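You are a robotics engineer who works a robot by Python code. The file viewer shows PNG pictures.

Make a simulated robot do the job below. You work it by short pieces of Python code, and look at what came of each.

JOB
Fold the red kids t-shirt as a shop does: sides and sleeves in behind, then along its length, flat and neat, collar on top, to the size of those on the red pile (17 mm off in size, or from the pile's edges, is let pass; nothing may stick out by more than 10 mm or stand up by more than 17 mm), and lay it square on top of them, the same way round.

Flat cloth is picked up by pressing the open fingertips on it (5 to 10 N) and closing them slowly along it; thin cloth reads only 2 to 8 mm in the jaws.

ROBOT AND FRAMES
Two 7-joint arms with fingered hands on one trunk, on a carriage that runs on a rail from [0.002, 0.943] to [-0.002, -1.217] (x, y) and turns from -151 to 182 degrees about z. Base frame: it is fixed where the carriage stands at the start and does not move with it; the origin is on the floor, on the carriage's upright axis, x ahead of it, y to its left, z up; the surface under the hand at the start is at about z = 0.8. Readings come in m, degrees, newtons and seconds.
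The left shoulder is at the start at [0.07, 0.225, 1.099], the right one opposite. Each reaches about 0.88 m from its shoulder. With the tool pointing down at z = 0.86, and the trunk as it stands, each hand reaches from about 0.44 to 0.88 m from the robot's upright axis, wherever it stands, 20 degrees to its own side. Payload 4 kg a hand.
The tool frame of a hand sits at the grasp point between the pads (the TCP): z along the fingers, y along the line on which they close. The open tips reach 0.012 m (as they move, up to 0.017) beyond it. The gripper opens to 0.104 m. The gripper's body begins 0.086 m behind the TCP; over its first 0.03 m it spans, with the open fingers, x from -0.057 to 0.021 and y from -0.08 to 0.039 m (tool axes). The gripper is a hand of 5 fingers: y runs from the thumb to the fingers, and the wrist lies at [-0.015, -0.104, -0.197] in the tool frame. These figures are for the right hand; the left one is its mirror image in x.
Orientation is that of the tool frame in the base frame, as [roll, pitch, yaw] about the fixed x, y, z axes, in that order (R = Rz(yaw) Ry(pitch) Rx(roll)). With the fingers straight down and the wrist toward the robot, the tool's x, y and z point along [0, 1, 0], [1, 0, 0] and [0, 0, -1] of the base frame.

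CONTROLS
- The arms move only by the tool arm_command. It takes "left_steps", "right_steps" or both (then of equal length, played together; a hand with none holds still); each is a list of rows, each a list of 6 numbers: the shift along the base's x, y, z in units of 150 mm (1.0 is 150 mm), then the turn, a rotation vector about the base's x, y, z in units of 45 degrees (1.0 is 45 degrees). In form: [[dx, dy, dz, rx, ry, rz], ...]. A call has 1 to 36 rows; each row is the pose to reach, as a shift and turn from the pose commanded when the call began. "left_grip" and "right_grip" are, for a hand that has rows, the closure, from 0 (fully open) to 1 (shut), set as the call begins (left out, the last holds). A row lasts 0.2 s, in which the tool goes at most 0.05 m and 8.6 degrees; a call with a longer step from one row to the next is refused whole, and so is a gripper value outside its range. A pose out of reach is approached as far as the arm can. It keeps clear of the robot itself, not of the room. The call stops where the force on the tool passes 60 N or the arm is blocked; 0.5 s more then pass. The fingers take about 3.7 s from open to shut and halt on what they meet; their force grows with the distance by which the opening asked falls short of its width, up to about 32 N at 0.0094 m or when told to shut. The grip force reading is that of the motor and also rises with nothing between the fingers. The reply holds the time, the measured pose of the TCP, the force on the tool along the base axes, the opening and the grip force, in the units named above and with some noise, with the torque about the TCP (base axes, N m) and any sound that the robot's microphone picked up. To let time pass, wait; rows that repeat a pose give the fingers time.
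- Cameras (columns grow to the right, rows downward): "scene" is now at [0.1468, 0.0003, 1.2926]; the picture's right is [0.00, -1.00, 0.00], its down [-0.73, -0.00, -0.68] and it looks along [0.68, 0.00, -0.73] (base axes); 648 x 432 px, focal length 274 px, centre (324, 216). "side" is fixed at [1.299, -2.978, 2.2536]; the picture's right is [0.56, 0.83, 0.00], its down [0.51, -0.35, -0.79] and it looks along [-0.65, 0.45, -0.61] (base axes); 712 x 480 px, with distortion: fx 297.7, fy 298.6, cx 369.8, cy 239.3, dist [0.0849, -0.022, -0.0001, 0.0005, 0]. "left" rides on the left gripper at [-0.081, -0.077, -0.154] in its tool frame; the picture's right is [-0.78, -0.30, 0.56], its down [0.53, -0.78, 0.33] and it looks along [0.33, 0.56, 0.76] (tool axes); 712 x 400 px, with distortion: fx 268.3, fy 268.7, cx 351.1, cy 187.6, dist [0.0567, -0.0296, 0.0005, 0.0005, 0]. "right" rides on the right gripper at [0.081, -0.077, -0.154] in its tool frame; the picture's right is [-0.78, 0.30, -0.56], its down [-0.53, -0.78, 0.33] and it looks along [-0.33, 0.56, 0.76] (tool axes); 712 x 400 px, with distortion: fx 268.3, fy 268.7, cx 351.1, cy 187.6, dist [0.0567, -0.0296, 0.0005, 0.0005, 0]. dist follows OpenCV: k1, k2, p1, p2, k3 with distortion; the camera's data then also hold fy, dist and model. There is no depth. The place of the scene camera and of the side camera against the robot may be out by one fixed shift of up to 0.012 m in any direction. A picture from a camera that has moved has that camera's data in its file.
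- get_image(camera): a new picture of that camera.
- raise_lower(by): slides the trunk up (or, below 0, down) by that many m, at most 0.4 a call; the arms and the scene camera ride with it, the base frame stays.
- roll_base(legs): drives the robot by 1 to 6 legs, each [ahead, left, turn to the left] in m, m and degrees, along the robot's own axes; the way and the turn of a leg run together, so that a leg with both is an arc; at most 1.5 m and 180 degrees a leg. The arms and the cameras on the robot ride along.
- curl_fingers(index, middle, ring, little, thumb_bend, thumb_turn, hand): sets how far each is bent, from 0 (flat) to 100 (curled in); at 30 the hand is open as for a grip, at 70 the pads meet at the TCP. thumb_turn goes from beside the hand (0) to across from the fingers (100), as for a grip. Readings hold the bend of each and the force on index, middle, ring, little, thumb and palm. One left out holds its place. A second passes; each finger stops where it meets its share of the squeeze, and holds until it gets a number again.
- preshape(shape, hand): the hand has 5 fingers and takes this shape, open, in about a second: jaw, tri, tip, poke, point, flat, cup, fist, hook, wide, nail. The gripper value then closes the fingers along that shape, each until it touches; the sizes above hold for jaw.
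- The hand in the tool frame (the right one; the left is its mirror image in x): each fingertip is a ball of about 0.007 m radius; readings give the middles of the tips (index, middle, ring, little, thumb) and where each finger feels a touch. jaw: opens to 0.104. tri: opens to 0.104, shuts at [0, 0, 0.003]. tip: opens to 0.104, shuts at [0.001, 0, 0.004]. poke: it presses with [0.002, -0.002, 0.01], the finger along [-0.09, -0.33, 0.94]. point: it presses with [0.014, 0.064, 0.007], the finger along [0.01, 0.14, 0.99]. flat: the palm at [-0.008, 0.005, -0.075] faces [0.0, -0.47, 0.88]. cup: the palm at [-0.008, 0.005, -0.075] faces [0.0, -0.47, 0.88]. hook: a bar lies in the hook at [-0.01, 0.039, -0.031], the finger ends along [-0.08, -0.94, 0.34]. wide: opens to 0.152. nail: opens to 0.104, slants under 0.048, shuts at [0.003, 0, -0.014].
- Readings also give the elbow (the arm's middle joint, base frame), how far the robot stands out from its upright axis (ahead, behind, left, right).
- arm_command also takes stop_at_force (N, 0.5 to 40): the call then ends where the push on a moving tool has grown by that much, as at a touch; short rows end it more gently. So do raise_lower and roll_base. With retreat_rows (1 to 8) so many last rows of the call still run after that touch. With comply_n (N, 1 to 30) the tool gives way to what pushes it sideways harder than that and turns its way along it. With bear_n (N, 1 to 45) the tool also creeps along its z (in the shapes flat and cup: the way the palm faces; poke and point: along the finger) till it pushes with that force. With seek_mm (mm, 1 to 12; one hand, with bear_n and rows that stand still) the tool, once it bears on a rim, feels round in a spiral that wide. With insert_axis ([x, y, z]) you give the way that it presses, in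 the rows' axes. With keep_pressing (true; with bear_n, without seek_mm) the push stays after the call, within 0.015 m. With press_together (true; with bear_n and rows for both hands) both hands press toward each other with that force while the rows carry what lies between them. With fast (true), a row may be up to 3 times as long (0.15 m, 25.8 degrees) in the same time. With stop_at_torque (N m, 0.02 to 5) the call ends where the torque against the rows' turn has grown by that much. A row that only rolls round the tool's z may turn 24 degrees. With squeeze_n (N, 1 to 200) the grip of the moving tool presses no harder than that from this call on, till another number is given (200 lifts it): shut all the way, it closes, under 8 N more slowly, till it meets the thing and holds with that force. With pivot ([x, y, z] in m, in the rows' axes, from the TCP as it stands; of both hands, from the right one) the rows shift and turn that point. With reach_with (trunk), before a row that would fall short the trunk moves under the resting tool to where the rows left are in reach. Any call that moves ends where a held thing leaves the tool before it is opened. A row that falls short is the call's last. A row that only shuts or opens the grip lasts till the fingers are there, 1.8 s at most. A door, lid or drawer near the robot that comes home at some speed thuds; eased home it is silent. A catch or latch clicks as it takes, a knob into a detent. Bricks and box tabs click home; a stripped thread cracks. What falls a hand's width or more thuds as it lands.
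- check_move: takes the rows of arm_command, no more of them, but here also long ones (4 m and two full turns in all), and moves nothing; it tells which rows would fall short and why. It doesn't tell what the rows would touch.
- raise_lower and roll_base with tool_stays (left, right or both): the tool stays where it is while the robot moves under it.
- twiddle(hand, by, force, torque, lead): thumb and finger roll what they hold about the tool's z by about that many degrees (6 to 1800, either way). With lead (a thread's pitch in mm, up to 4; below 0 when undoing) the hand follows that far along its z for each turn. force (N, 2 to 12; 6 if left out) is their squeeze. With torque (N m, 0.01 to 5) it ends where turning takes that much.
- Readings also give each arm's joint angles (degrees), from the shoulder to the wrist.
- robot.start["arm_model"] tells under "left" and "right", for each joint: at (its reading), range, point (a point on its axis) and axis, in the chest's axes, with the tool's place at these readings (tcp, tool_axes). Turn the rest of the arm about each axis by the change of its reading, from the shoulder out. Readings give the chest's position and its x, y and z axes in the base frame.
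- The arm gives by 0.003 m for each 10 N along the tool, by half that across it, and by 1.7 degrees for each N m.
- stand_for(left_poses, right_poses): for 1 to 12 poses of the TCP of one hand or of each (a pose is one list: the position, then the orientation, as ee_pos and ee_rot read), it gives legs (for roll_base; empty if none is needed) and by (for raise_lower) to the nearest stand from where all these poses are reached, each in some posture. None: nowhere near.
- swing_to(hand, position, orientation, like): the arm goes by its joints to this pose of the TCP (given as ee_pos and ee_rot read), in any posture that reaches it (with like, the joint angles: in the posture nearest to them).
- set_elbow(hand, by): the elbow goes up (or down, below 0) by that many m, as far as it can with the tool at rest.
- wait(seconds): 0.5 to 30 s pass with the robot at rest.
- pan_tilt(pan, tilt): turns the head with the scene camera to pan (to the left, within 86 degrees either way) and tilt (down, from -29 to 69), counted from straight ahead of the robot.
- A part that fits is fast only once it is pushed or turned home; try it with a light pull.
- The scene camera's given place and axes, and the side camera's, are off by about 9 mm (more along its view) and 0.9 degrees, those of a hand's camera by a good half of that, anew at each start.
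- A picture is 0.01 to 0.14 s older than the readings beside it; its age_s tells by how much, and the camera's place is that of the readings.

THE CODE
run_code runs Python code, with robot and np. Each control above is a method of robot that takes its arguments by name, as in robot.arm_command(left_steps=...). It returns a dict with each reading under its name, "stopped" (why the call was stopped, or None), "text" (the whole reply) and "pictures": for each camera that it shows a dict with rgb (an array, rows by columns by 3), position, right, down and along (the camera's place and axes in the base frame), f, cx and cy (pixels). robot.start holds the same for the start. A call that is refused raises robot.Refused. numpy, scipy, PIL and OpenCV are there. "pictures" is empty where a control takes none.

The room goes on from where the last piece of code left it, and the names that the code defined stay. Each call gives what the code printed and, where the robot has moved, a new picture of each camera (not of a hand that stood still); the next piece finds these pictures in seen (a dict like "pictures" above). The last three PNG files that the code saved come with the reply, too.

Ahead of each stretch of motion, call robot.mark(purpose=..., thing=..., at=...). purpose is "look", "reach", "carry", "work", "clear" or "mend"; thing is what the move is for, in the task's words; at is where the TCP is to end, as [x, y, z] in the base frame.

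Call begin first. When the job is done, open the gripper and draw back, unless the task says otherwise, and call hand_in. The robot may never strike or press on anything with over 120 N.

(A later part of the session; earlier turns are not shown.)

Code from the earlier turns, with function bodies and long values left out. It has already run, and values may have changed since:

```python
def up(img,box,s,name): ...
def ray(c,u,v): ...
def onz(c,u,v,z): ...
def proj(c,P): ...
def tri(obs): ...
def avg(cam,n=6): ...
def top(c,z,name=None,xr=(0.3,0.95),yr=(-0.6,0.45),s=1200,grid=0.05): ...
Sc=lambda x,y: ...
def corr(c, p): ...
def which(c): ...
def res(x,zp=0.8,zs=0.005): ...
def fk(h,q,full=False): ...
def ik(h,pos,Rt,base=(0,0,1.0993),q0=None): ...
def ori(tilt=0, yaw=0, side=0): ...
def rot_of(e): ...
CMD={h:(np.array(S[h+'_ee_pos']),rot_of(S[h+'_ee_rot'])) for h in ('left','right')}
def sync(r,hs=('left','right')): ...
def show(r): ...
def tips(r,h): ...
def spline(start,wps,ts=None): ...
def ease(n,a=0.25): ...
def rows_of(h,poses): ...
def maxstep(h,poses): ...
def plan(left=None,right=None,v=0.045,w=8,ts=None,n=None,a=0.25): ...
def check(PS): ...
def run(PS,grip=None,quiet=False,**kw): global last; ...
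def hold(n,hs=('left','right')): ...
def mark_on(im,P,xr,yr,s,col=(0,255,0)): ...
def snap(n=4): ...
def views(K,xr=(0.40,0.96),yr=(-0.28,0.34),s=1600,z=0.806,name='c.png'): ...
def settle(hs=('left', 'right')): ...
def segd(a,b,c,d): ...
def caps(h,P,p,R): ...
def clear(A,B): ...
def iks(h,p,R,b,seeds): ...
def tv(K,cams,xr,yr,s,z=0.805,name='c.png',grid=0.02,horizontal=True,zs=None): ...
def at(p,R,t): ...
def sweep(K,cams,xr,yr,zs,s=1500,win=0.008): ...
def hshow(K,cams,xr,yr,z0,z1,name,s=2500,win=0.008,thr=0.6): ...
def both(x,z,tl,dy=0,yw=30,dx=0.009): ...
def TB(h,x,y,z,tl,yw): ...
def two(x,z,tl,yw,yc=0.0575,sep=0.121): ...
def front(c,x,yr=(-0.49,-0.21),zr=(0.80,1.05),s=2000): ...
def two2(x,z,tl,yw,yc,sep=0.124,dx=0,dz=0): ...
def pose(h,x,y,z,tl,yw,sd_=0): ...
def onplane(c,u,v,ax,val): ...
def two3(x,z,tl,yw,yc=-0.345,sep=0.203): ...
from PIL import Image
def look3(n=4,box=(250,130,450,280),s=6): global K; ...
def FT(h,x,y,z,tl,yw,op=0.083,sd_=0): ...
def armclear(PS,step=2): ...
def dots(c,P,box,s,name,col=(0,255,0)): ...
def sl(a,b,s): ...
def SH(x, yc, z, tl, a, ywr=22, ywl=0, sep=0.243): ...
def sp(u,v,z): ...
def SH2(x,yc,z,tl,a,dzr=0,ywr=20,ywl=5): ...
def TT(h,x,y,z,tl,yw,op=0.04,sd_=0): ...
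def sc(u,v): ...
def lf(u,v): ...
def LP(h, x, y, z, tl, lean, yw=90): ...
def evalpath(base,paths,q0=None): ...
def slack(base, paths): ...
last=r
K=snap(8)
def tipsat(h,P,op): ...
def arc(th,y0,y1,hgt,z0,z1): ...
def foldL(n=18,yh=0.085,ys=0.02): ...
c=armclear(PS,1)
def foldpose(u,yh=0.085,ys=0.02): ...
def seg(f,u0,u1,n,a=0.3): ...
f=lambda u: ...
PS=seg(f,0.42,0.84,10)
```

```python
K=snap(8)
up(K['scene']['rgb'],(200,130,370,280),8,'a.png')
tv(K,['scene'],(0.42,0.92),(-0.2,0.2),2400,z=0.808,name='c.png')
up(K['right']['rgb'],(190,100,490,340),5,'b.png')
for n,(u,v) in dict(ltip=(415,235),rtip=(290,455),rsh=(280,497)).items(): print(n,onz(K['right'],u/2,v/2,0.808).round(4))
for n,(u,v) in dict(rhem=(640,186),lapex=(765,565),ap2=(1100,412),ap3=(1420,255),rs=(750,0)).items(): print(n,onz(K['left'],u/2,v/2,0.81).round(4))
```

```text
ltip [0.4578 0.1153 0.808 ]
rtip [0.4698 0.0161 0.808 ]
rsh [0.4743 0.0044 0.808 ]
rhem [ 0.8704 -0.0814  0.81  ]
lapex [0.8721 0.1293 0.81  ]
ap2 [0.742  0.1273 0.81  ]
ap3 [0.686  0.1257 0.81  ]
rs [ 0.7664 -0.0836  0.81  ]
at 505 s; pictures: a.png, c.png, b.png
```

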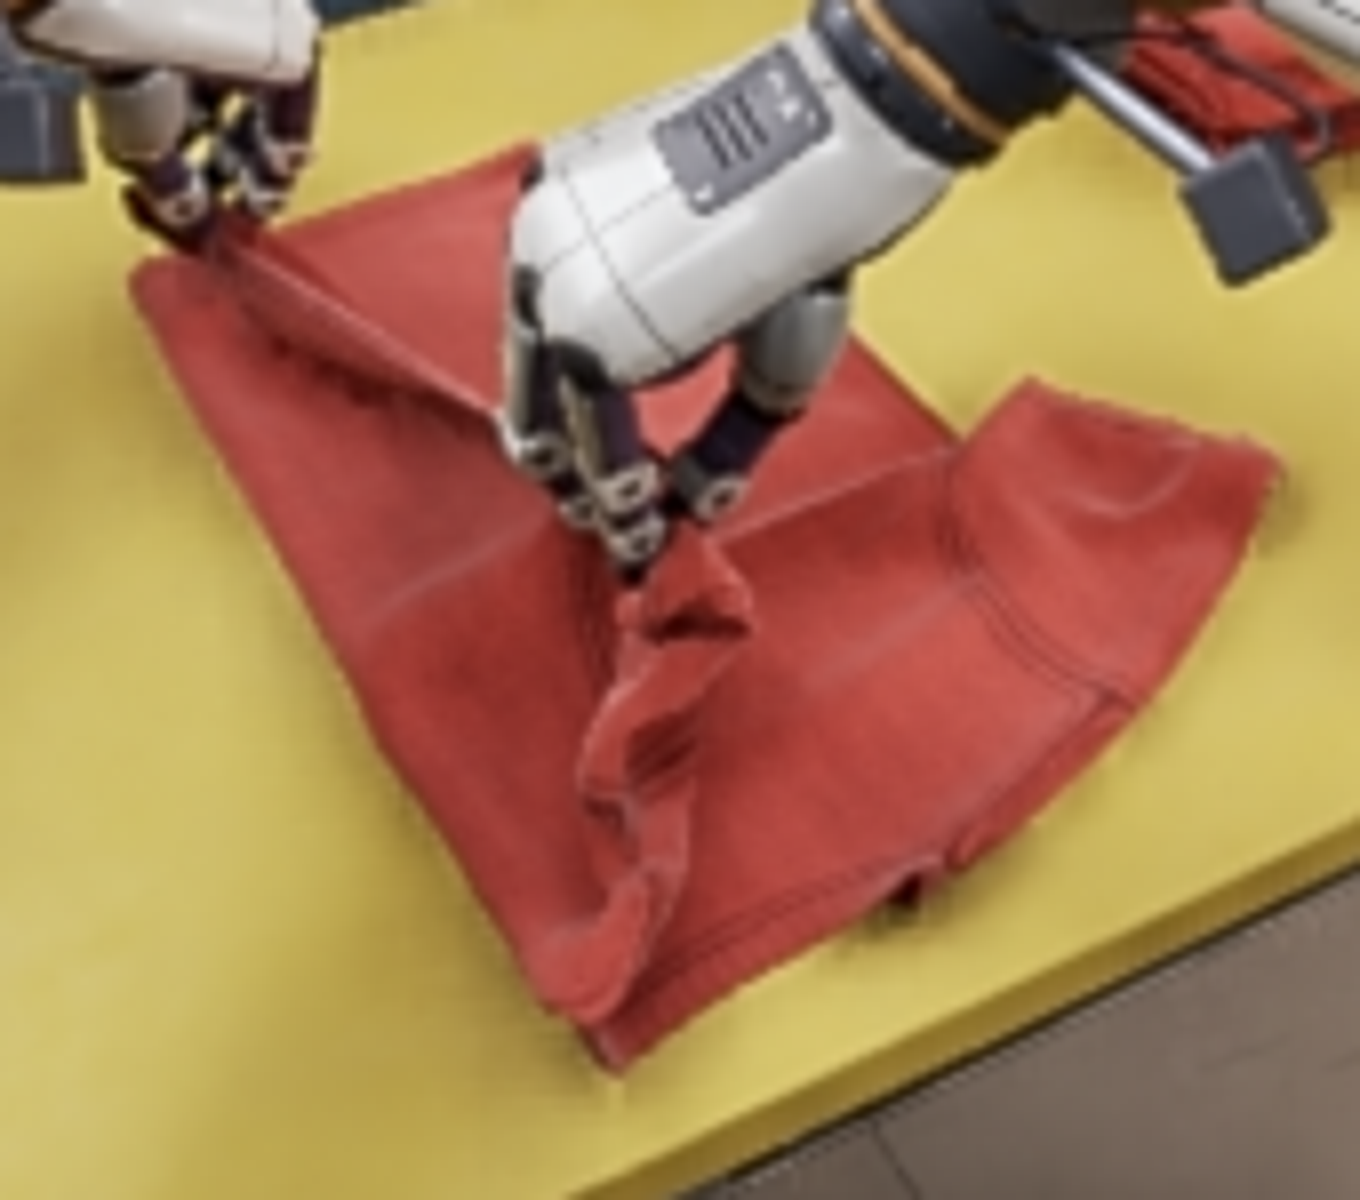

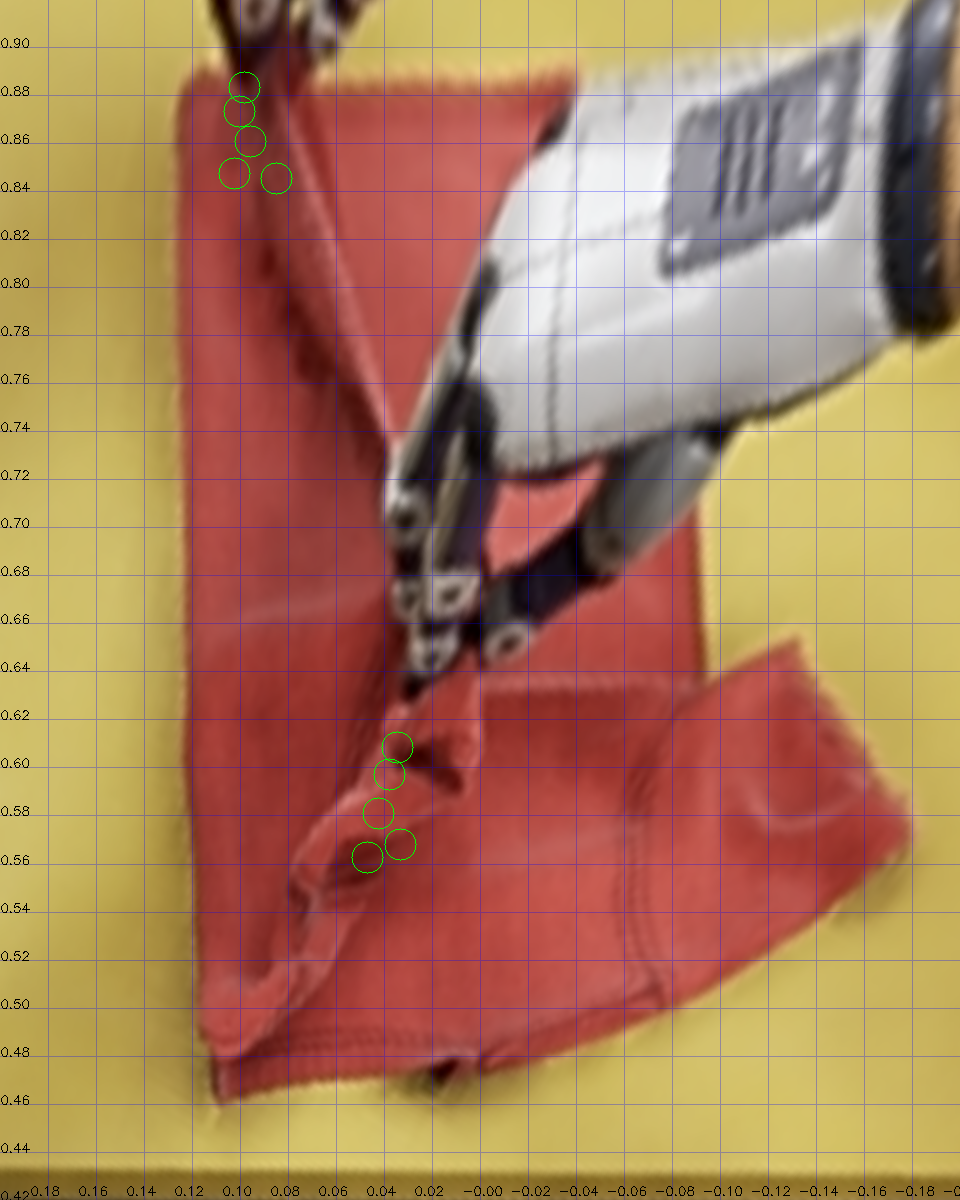

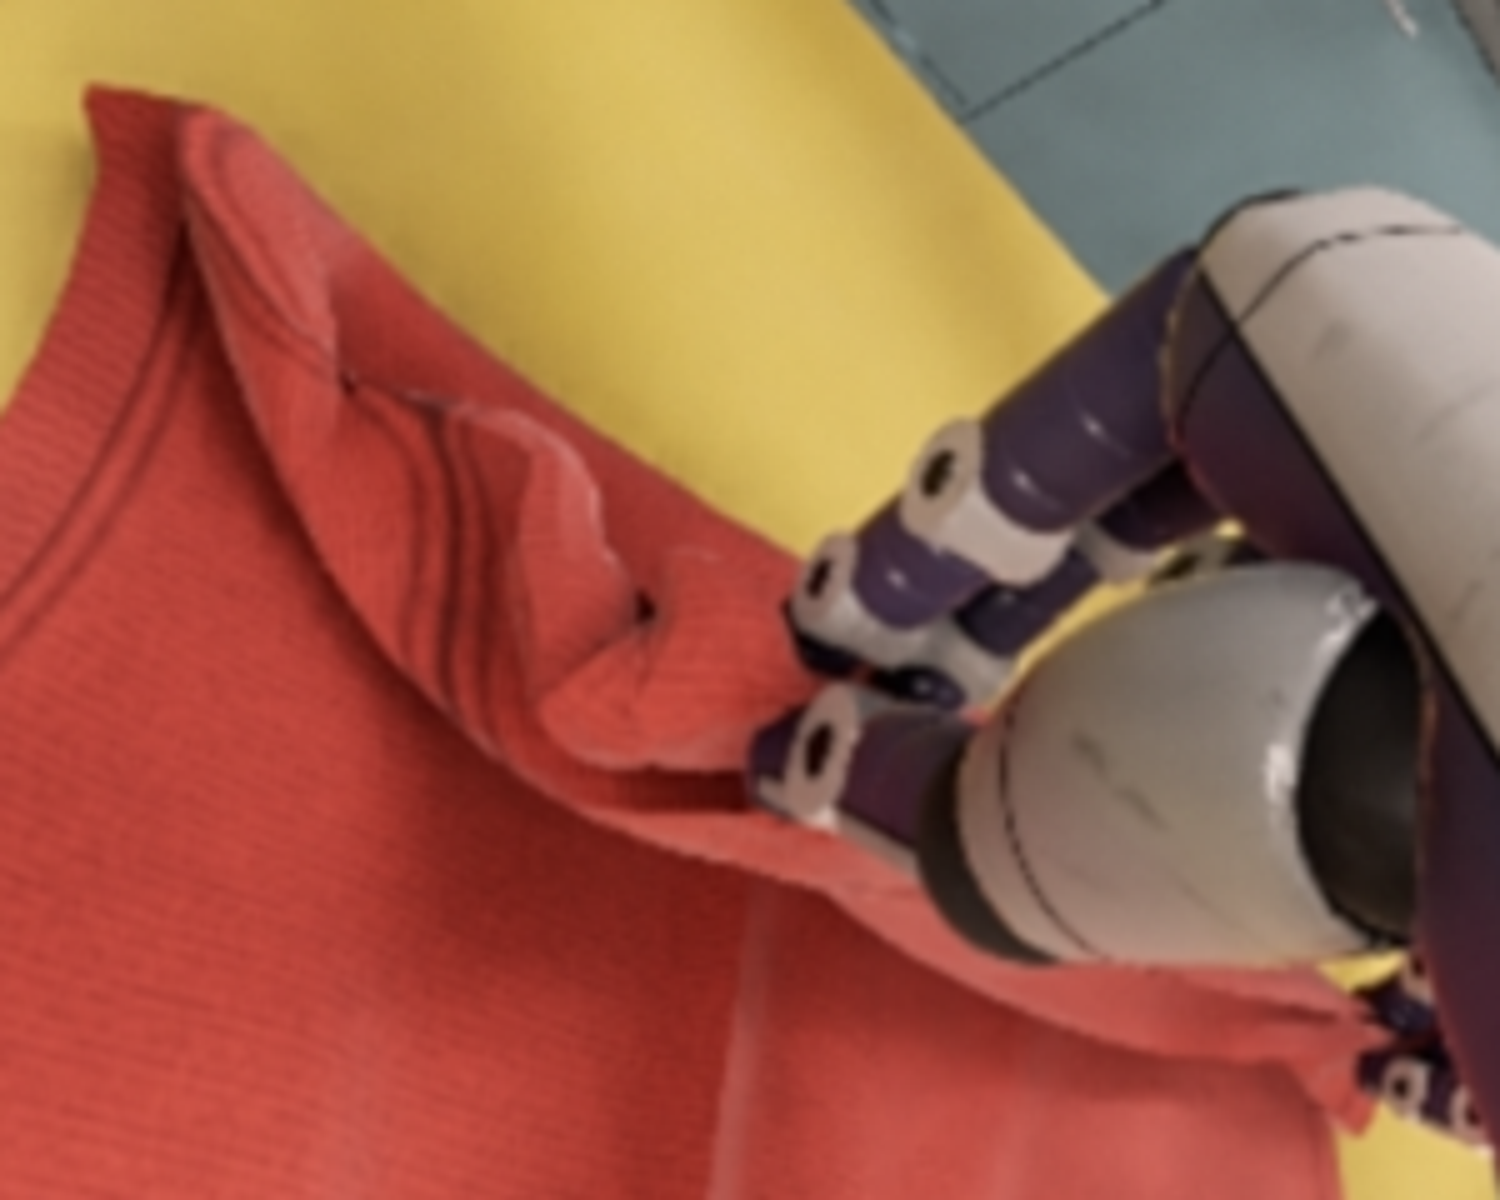

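```python
robot.mark(purpose='mend',thing='left side fold of the red t-shirt',at=[0.568,0.19,0.893])
PS=plan(left=[LP('left',0.850,0.125,0.864,-3,23,84),LP('left',0.850,0.155,0.862,0,23,84),LP('left',0.850,0.178,0.848,3,22,84)],
        right=[LP('right',0.569,0.09,0.914,9,10,83),LP('right',0.569,0.14,0.919,6,9,80),LP('right',0.569,0.19,0.893,4,8,76)],v=0.022,ts=[0,0.37,0.68,1])
print(armclear(PS))
r=run(PS)
look3(5,(140,120,380,290),6)
tv(K,['scene','right','left'],(0.42,0.92),(-0.1,0.24),1500,z=0.807,name='c.png')
```

```text
[np.float64(0.104), np.float64(0.097), np.float64(0.09), np.float64(0.084), np.float64(0.08), np.float64(0.079)]
t 506.9 stopped None base [0.0003, 0.2483, -30.0] chest z 1.0966
left [0.8501, 0.1785, 0.8429] [177.6, -21.6, 5.7] F [0.2, -0.4, 0.1] w 0.0 gf 32.2 ff [0.1, 0.0, 0.0, 0.0, 0.1, 0.0] q [71, 37, -58, 45, 88, -55, -66]
right [0.5706, 0.19, 0.8908] [176.1, 8.1, 165.8] F [0.4, -1.2, 0.3] w 0.0 gf 32.0 ff [0.0, 0.1, 0.0, 0.1, 0.1, 0.0] q [86, -6, -86, 63, 107, -56, -48]
  > left joints allow a turn about the tool's z of: [20.0, -90.0]
  > right joints allow a turn about the tool's z of: [120.0, -30.0]
at 507 s; pictures: scene, right, left, side, l.png, r.png, c.png
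```

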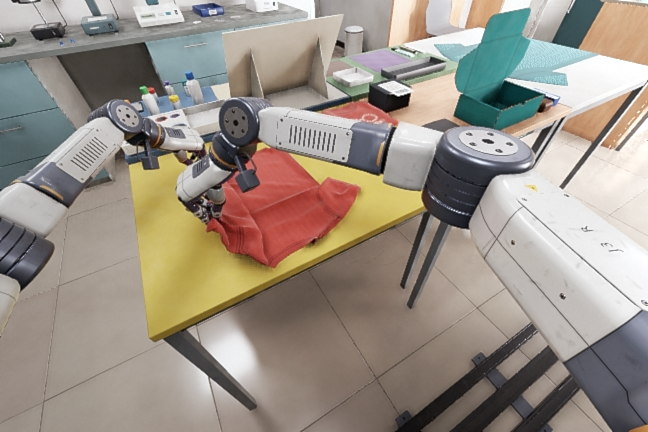

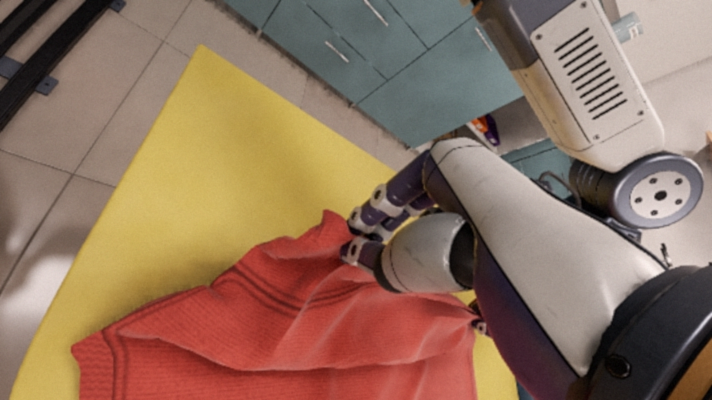

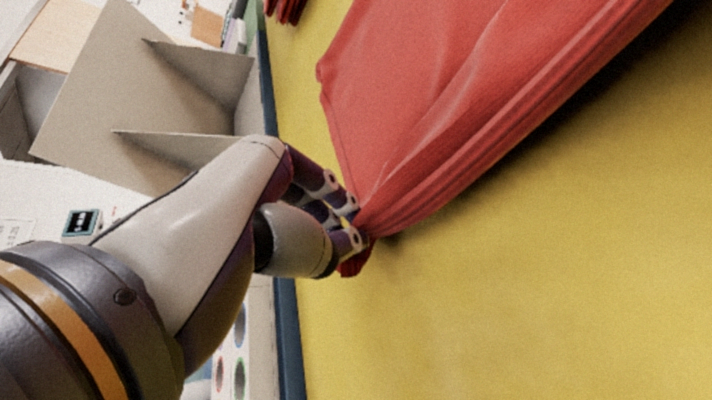

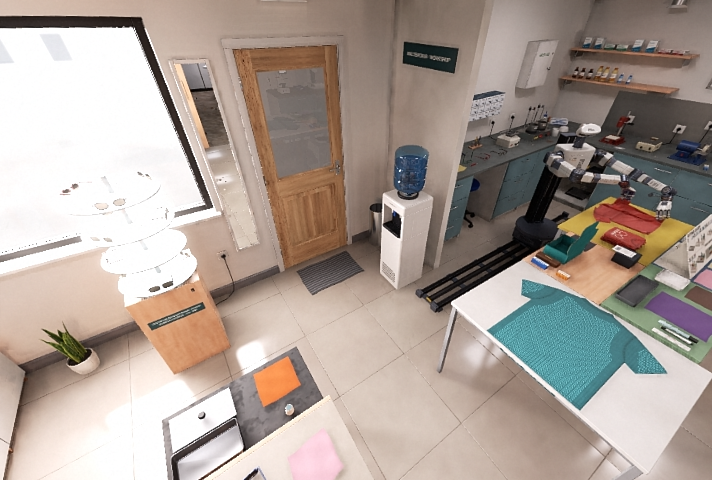

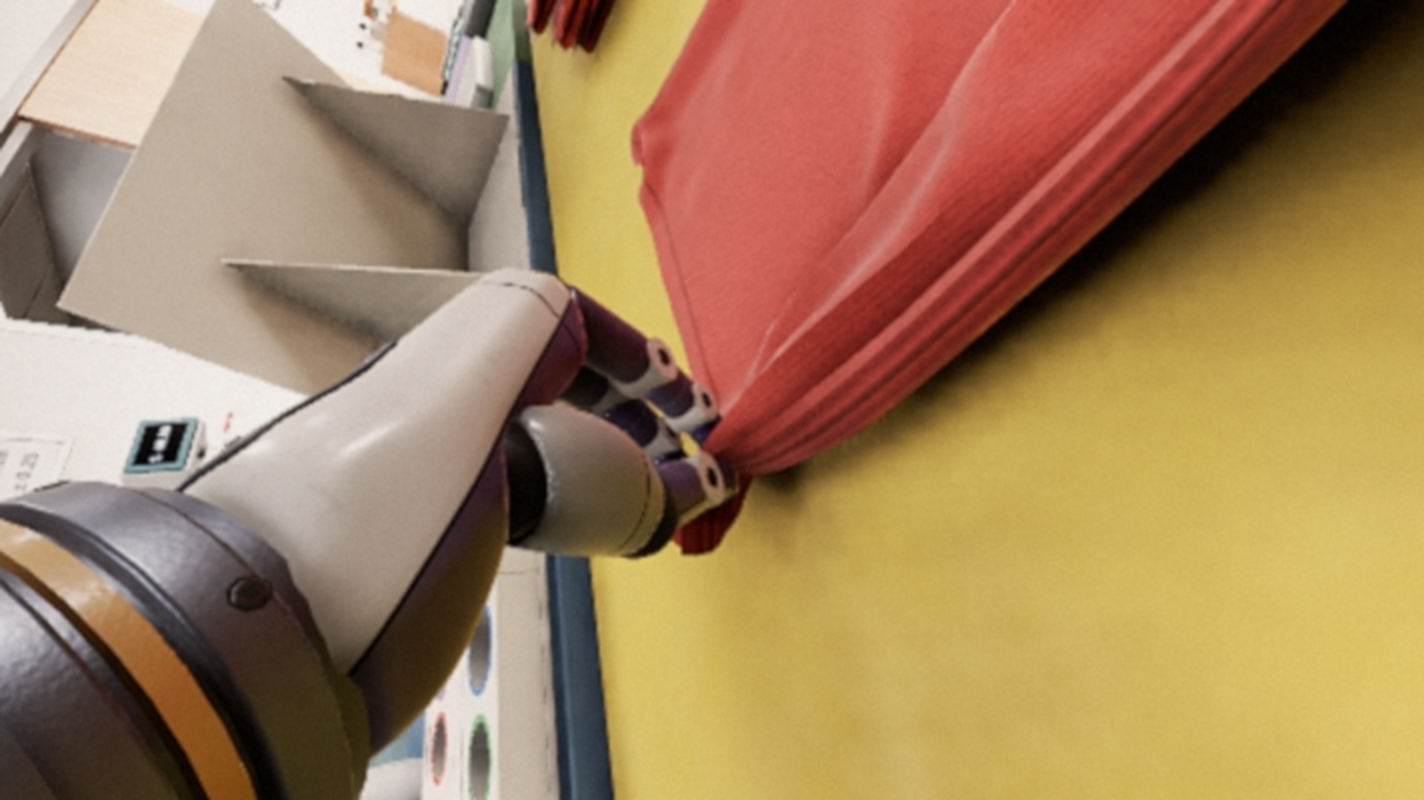

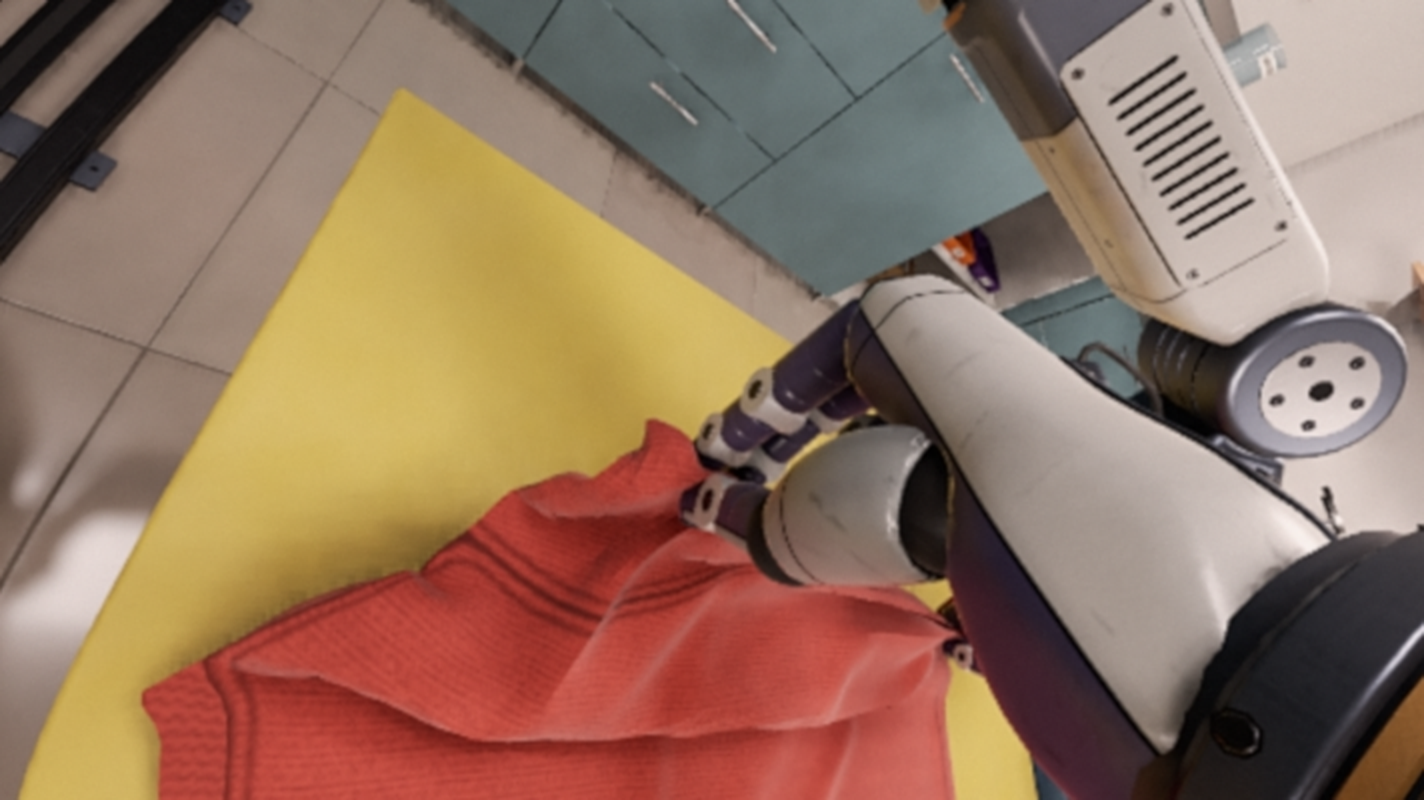

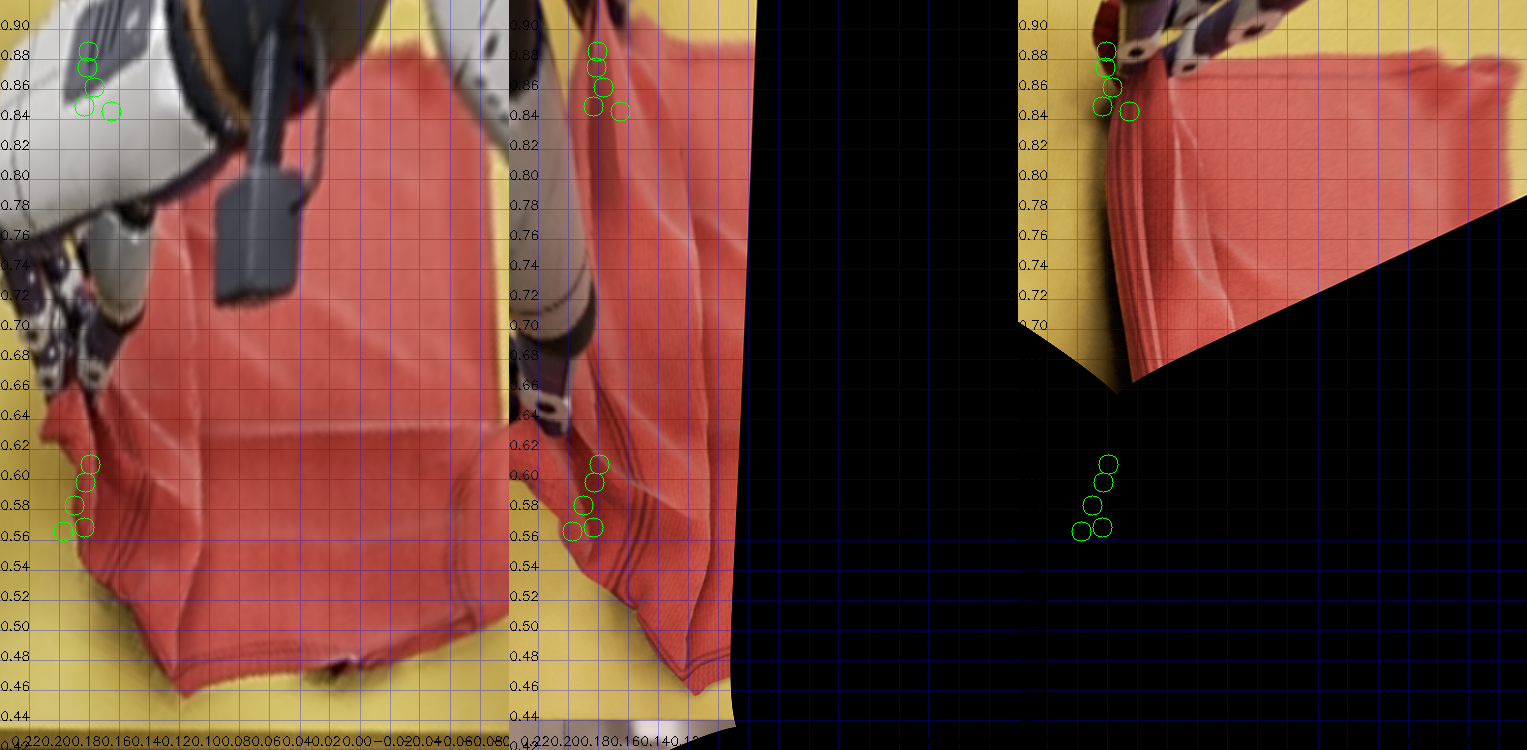

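```python
PS=plan(left=[LP('left',0.850,0.208,0.834,5,22,84)],right=[LP('right',0.569,0.225,0.878,2,7,74),LP('right',0.569,0.25,0.855,0,6,72)],v=0.016)
print(armclear(PS))
r=run(PS)
look3(5,(140,120,380,290),6)
tv(K,['scene','right','left'],(0.42,0.92),(-0.1,0.28),1400,z=0.807,name='c.png')
```

```text
[np.float64(0.078), np.float64(0.072), np.float64(0.069), np.float64(0.069)]
t 508.6 stopped None base [0.0003, 0.2483, -30.0] chest z 1.0967
left [0.8497, 0.2083, 0.8294] [175.6, -21.8, 5.4] F [0.0, -0.3, 0.0] w 0.0 gf 31.9 ff [0.0, 0.0, 0.1, 0.0, 0.0, 0.0] q [67, 41, -55, 47, 92, -54, -71]
right [0.5701, 0.25, 0.8533] [179.9, 6.0, 162.0] F [0.4, -1.3, 0.4] w 0.0 gf 32.2 ff [0.1, 0.1, 0.0, 0.0, 0.0, 0.0] q [84, -15, -91, 57, 102, -54, -38]
  > left joints allow a turn about the tool's z of: [20.0, -80.0]
  > right joints allow a turn about the tool's z of: [70.0, -10.0]
at 509 s; pictures: scene, right, left, side, l.png, r.png, c.png
```

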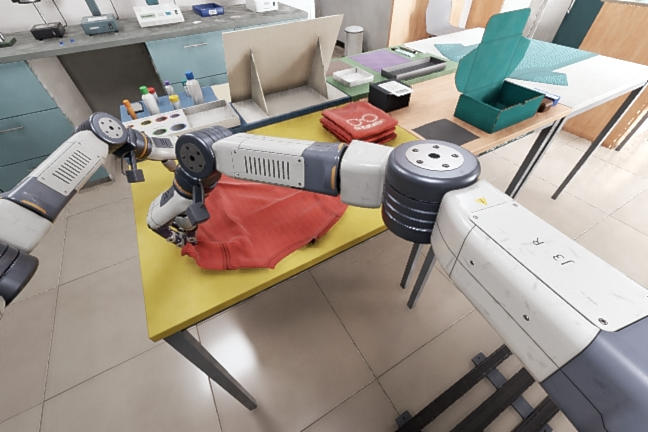

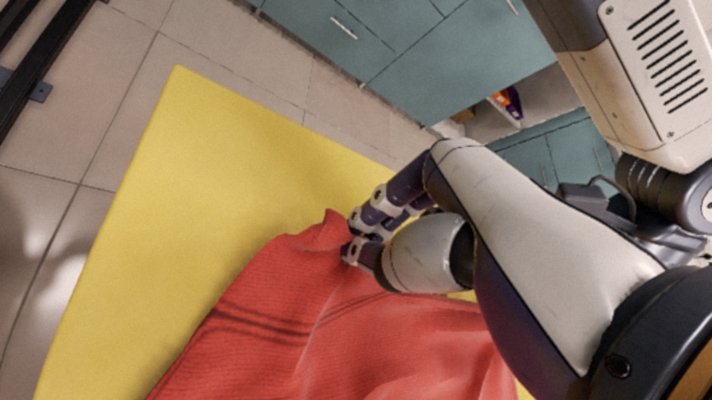

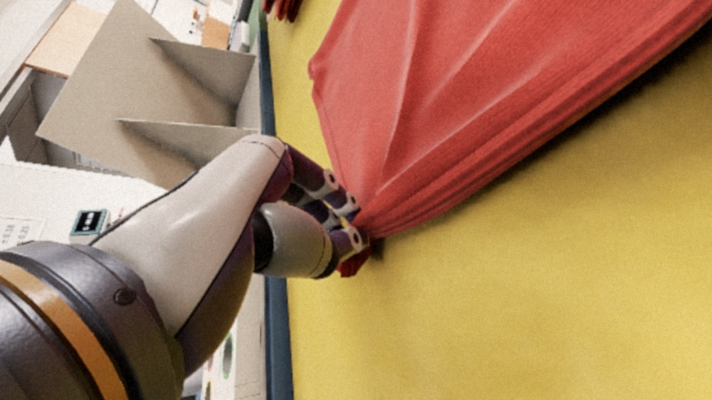

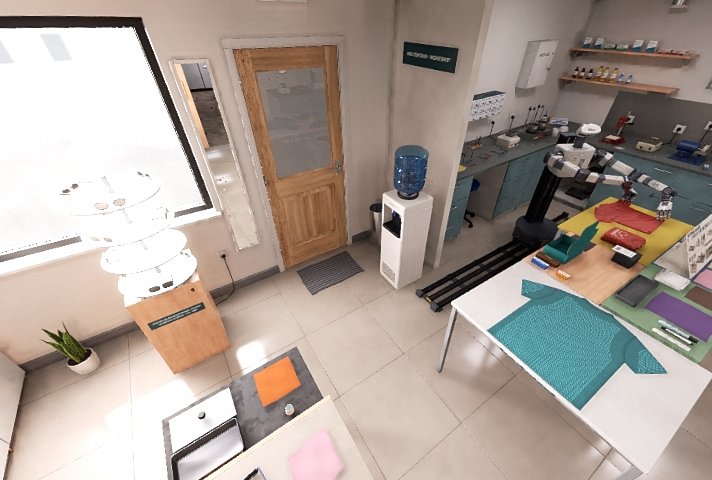

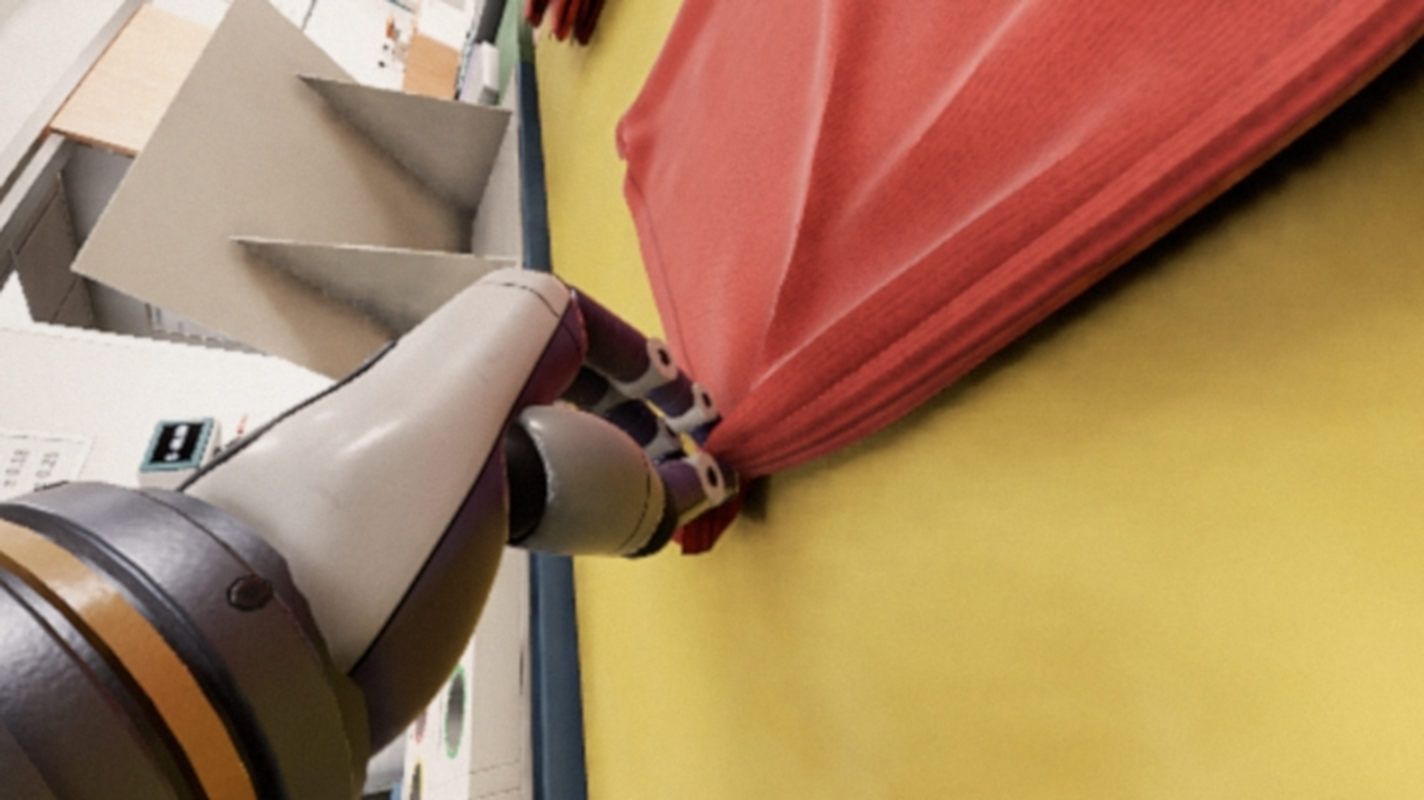

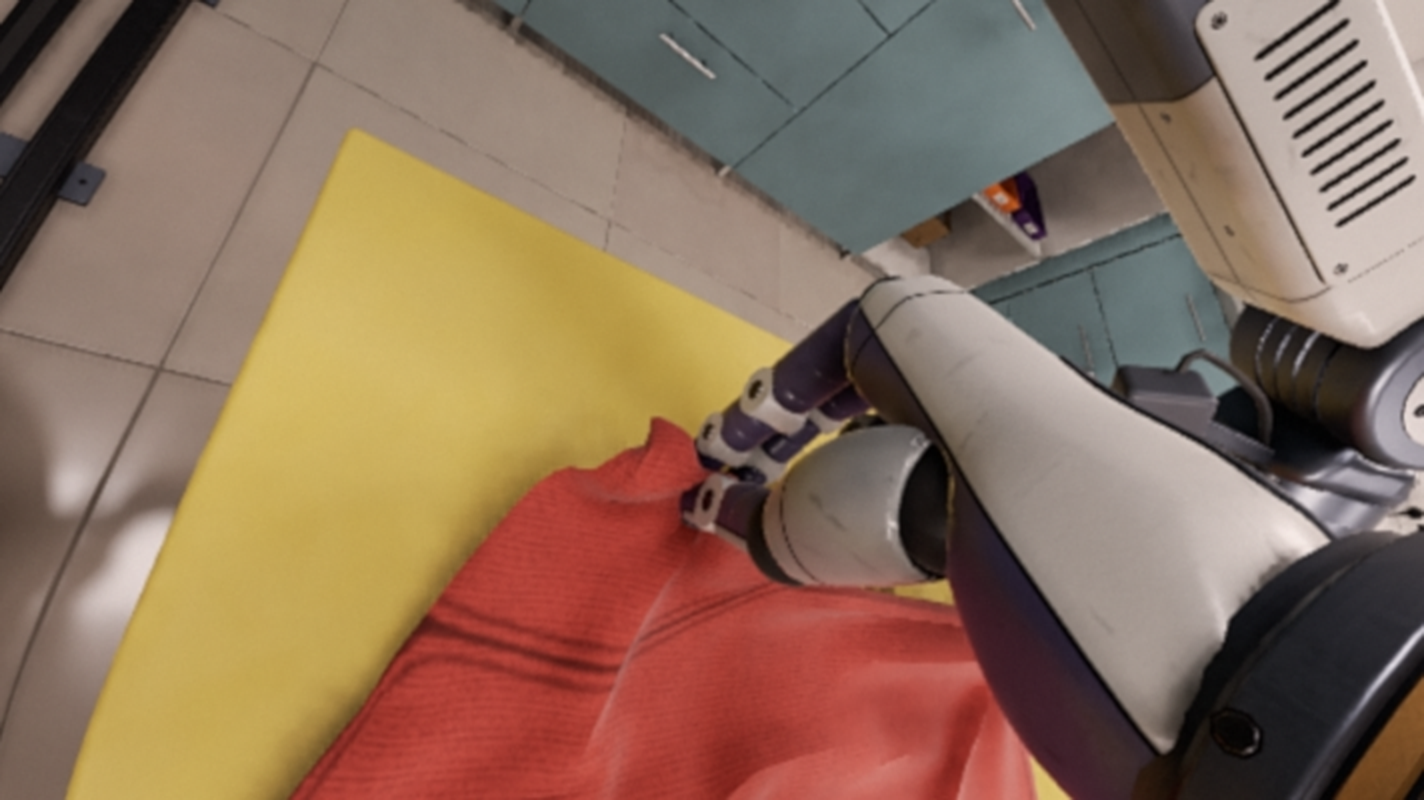

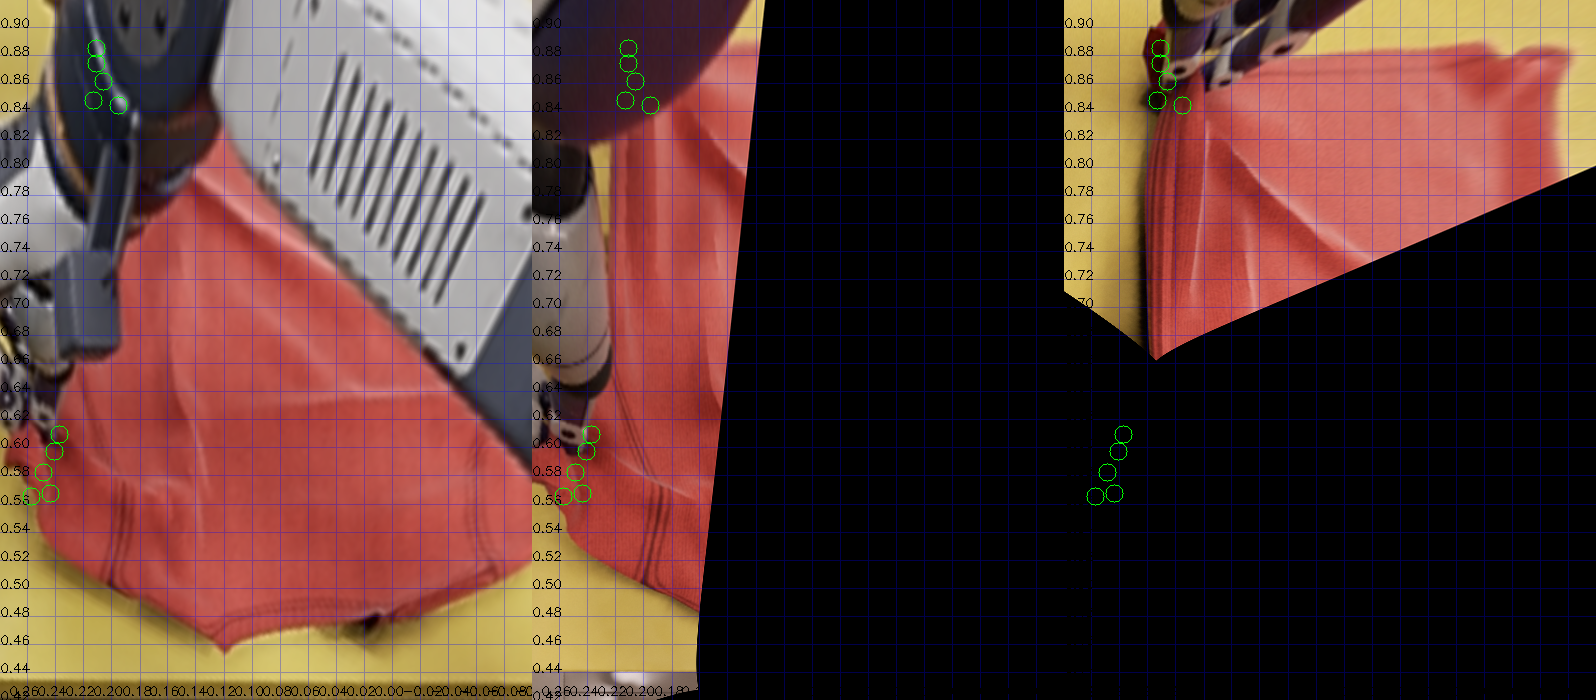

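```python
K=snap(8)
tv(K,['scene'],(0.42,0.76),(-0.18,0.30),2800,z=0.808,name='c.png')
for n,(u,v) in dict(rhem=(618,125),rs1=(655,55),rs2=(683,0)).items(): print(n,onz(K['left'],u/2,v/2,0.81).round(4),onz(K['left'],u/2,v/2,0.815).round(4))
for n,(u,v) in dict(e1=(900,420),e2=(1100,285),e3=(1424,50)).items(): print(n,onz(K['left'],u/2,v/2,0.81).round(4),onz(K['left'],u/2,v/2,0.82).round(4))
up(K['scene']['rgb'],(160,170,370,290),7,'a.png')
```

```text
rhem [ 0.8752 -0.07    0.81  ] [ 0.8688 -0.0564  0.815 ]
rs1 [ 0.8235 -0.0677  0.81  ] [ 0.8191 -0.0541  0.815 ]
rs2 [ 0.7899 -0.0676  0.81  ] [ 0.7868 -0.054   0.815 ]
e1 [0.7801 0.2247 0.81  ] [0.7746 0.2294 0.82  ]
e2 [0.7252 0.224  0.81  ] [0.7239 0.2287 0.82  ]
e3 [0.6698 0.2227 0.81  ] [0.6728 0.2276 0.82  ]
at 509 s; pictures: c.png, a.png
```

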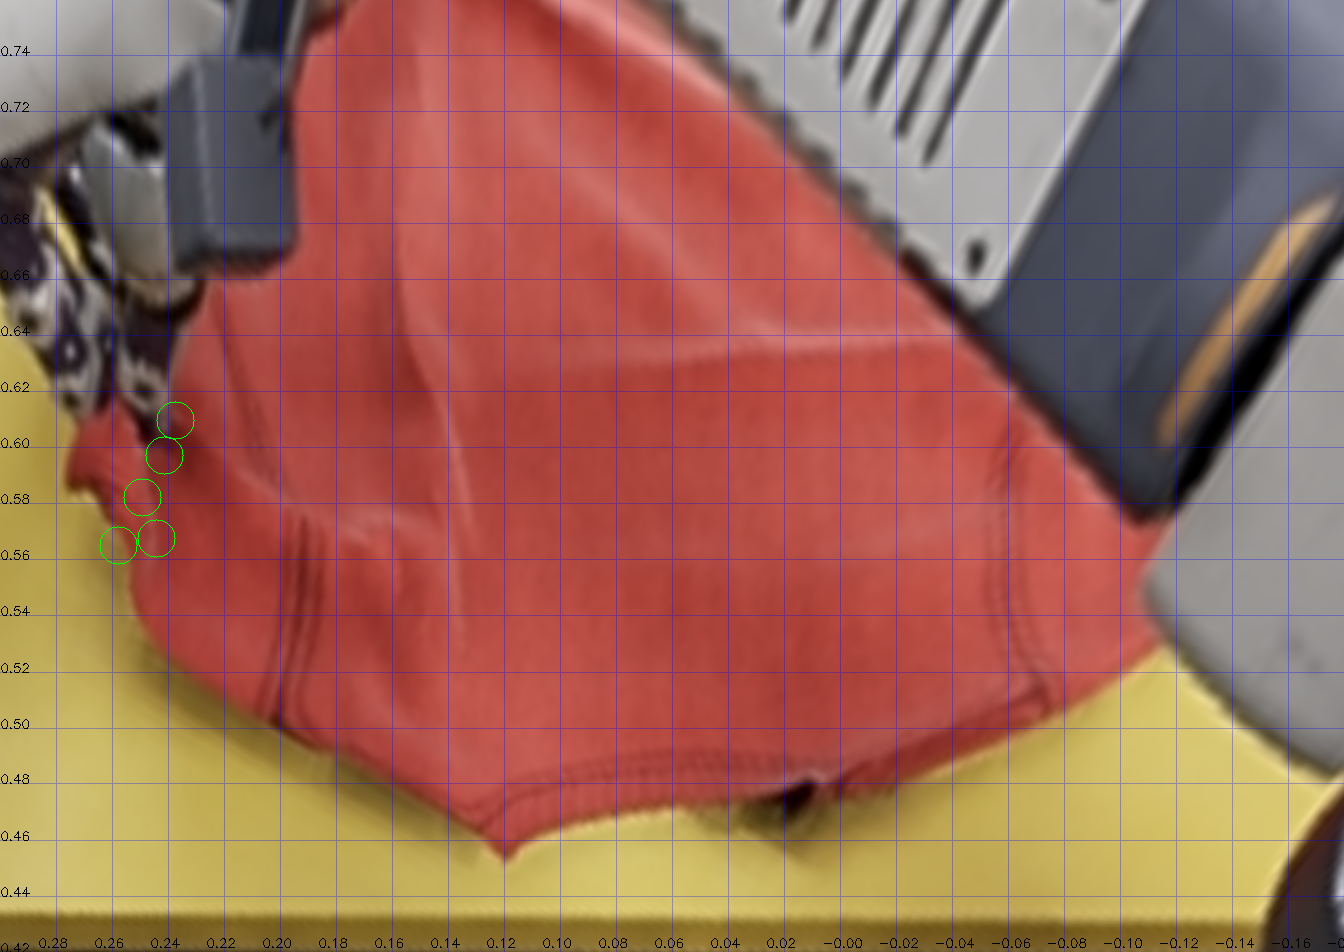

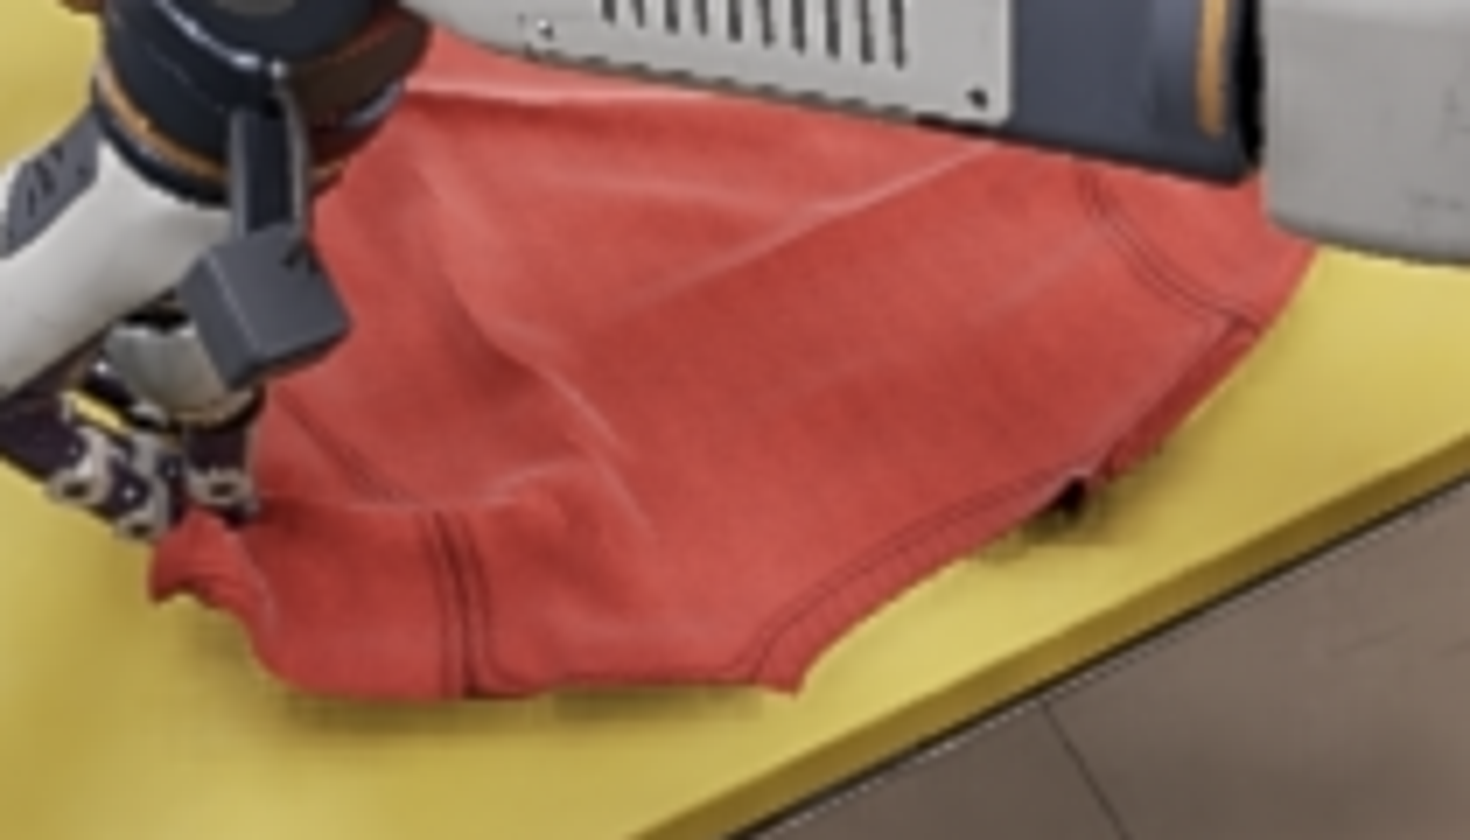

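```python
PS=plan(left=[LP('left',0.853,0.205,0.833,3,22,84)],right=[LP('right',0.566,0.276,0.846,-1,5,68)],v=0.008)
check(PS);print(armclear(PS))
r=run(PS)
K=snap(6)
tv(K,['scene','left'],(0.42,0.92),(-0.14,0.32),1700,z=0.808,name='c.png')
up(K['scene']['rgb'],(150,170,360,290),7,'a.png')
for n in (0,):
    Image.fromarray(K['left']['rgb'].astype(np.uint8)).resize((1424,800),Image.LANCZOS).save('l.png')
```

```text
5 rows: every row is in reach
left fingertips at the last pose, as now bent (base frame): [[0.848, 0.194, 0.821], [0.865, 0.203, 0.828], [0.878, 0.209, 0.838], [0.888, 0.208, 0.855], [0.851, 0.21, 0.824]]
right fingertips at the last pose, as now bent (base frame): [[0.563, 0.284, 0.838], [0.579, 0.274, 0.84], [0.593, 0.265, 0.846], [0.606, 0.261, 0.86], [0.564, 0.269, 0.841]]
[np.float64(0.068), np.float64(0.069), np.float64(0.066), np.float64(0.066)]
t 510.3 stopped None base [0.0003, 0.2483, -30.0] chest z 1.0967
left [0.8527, 0.2063, 0.8284] [177.4, -21.6, 5.8] F [-0.1, -0.2, 0.0] w 0.0 gf 31.8 ff [0.1, 0.1, 0.0, 0.1, 0.1, 0.1] q [69, 40, -56, 46, 90, -55, -69]
right [0.5673, 0.2766, 0.8436] [-179.0, 5.1, 157.9] F [0.6, -1.7, 0.1] w 0.0 gf 31.8 ff [0.1, 0.0, 0.1, 0.0, 0.1, 0.1] q [86, -19, -94, 56, 101, -51, -30]
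  > left joints allow a turn about the tool's z of: [20.0, -70.0]
  > right joints allow a turn about the tool's z of: [40.0, 0.0]
at 510 s; pictures: scene, right, side, c.png, a.png, l.png
```

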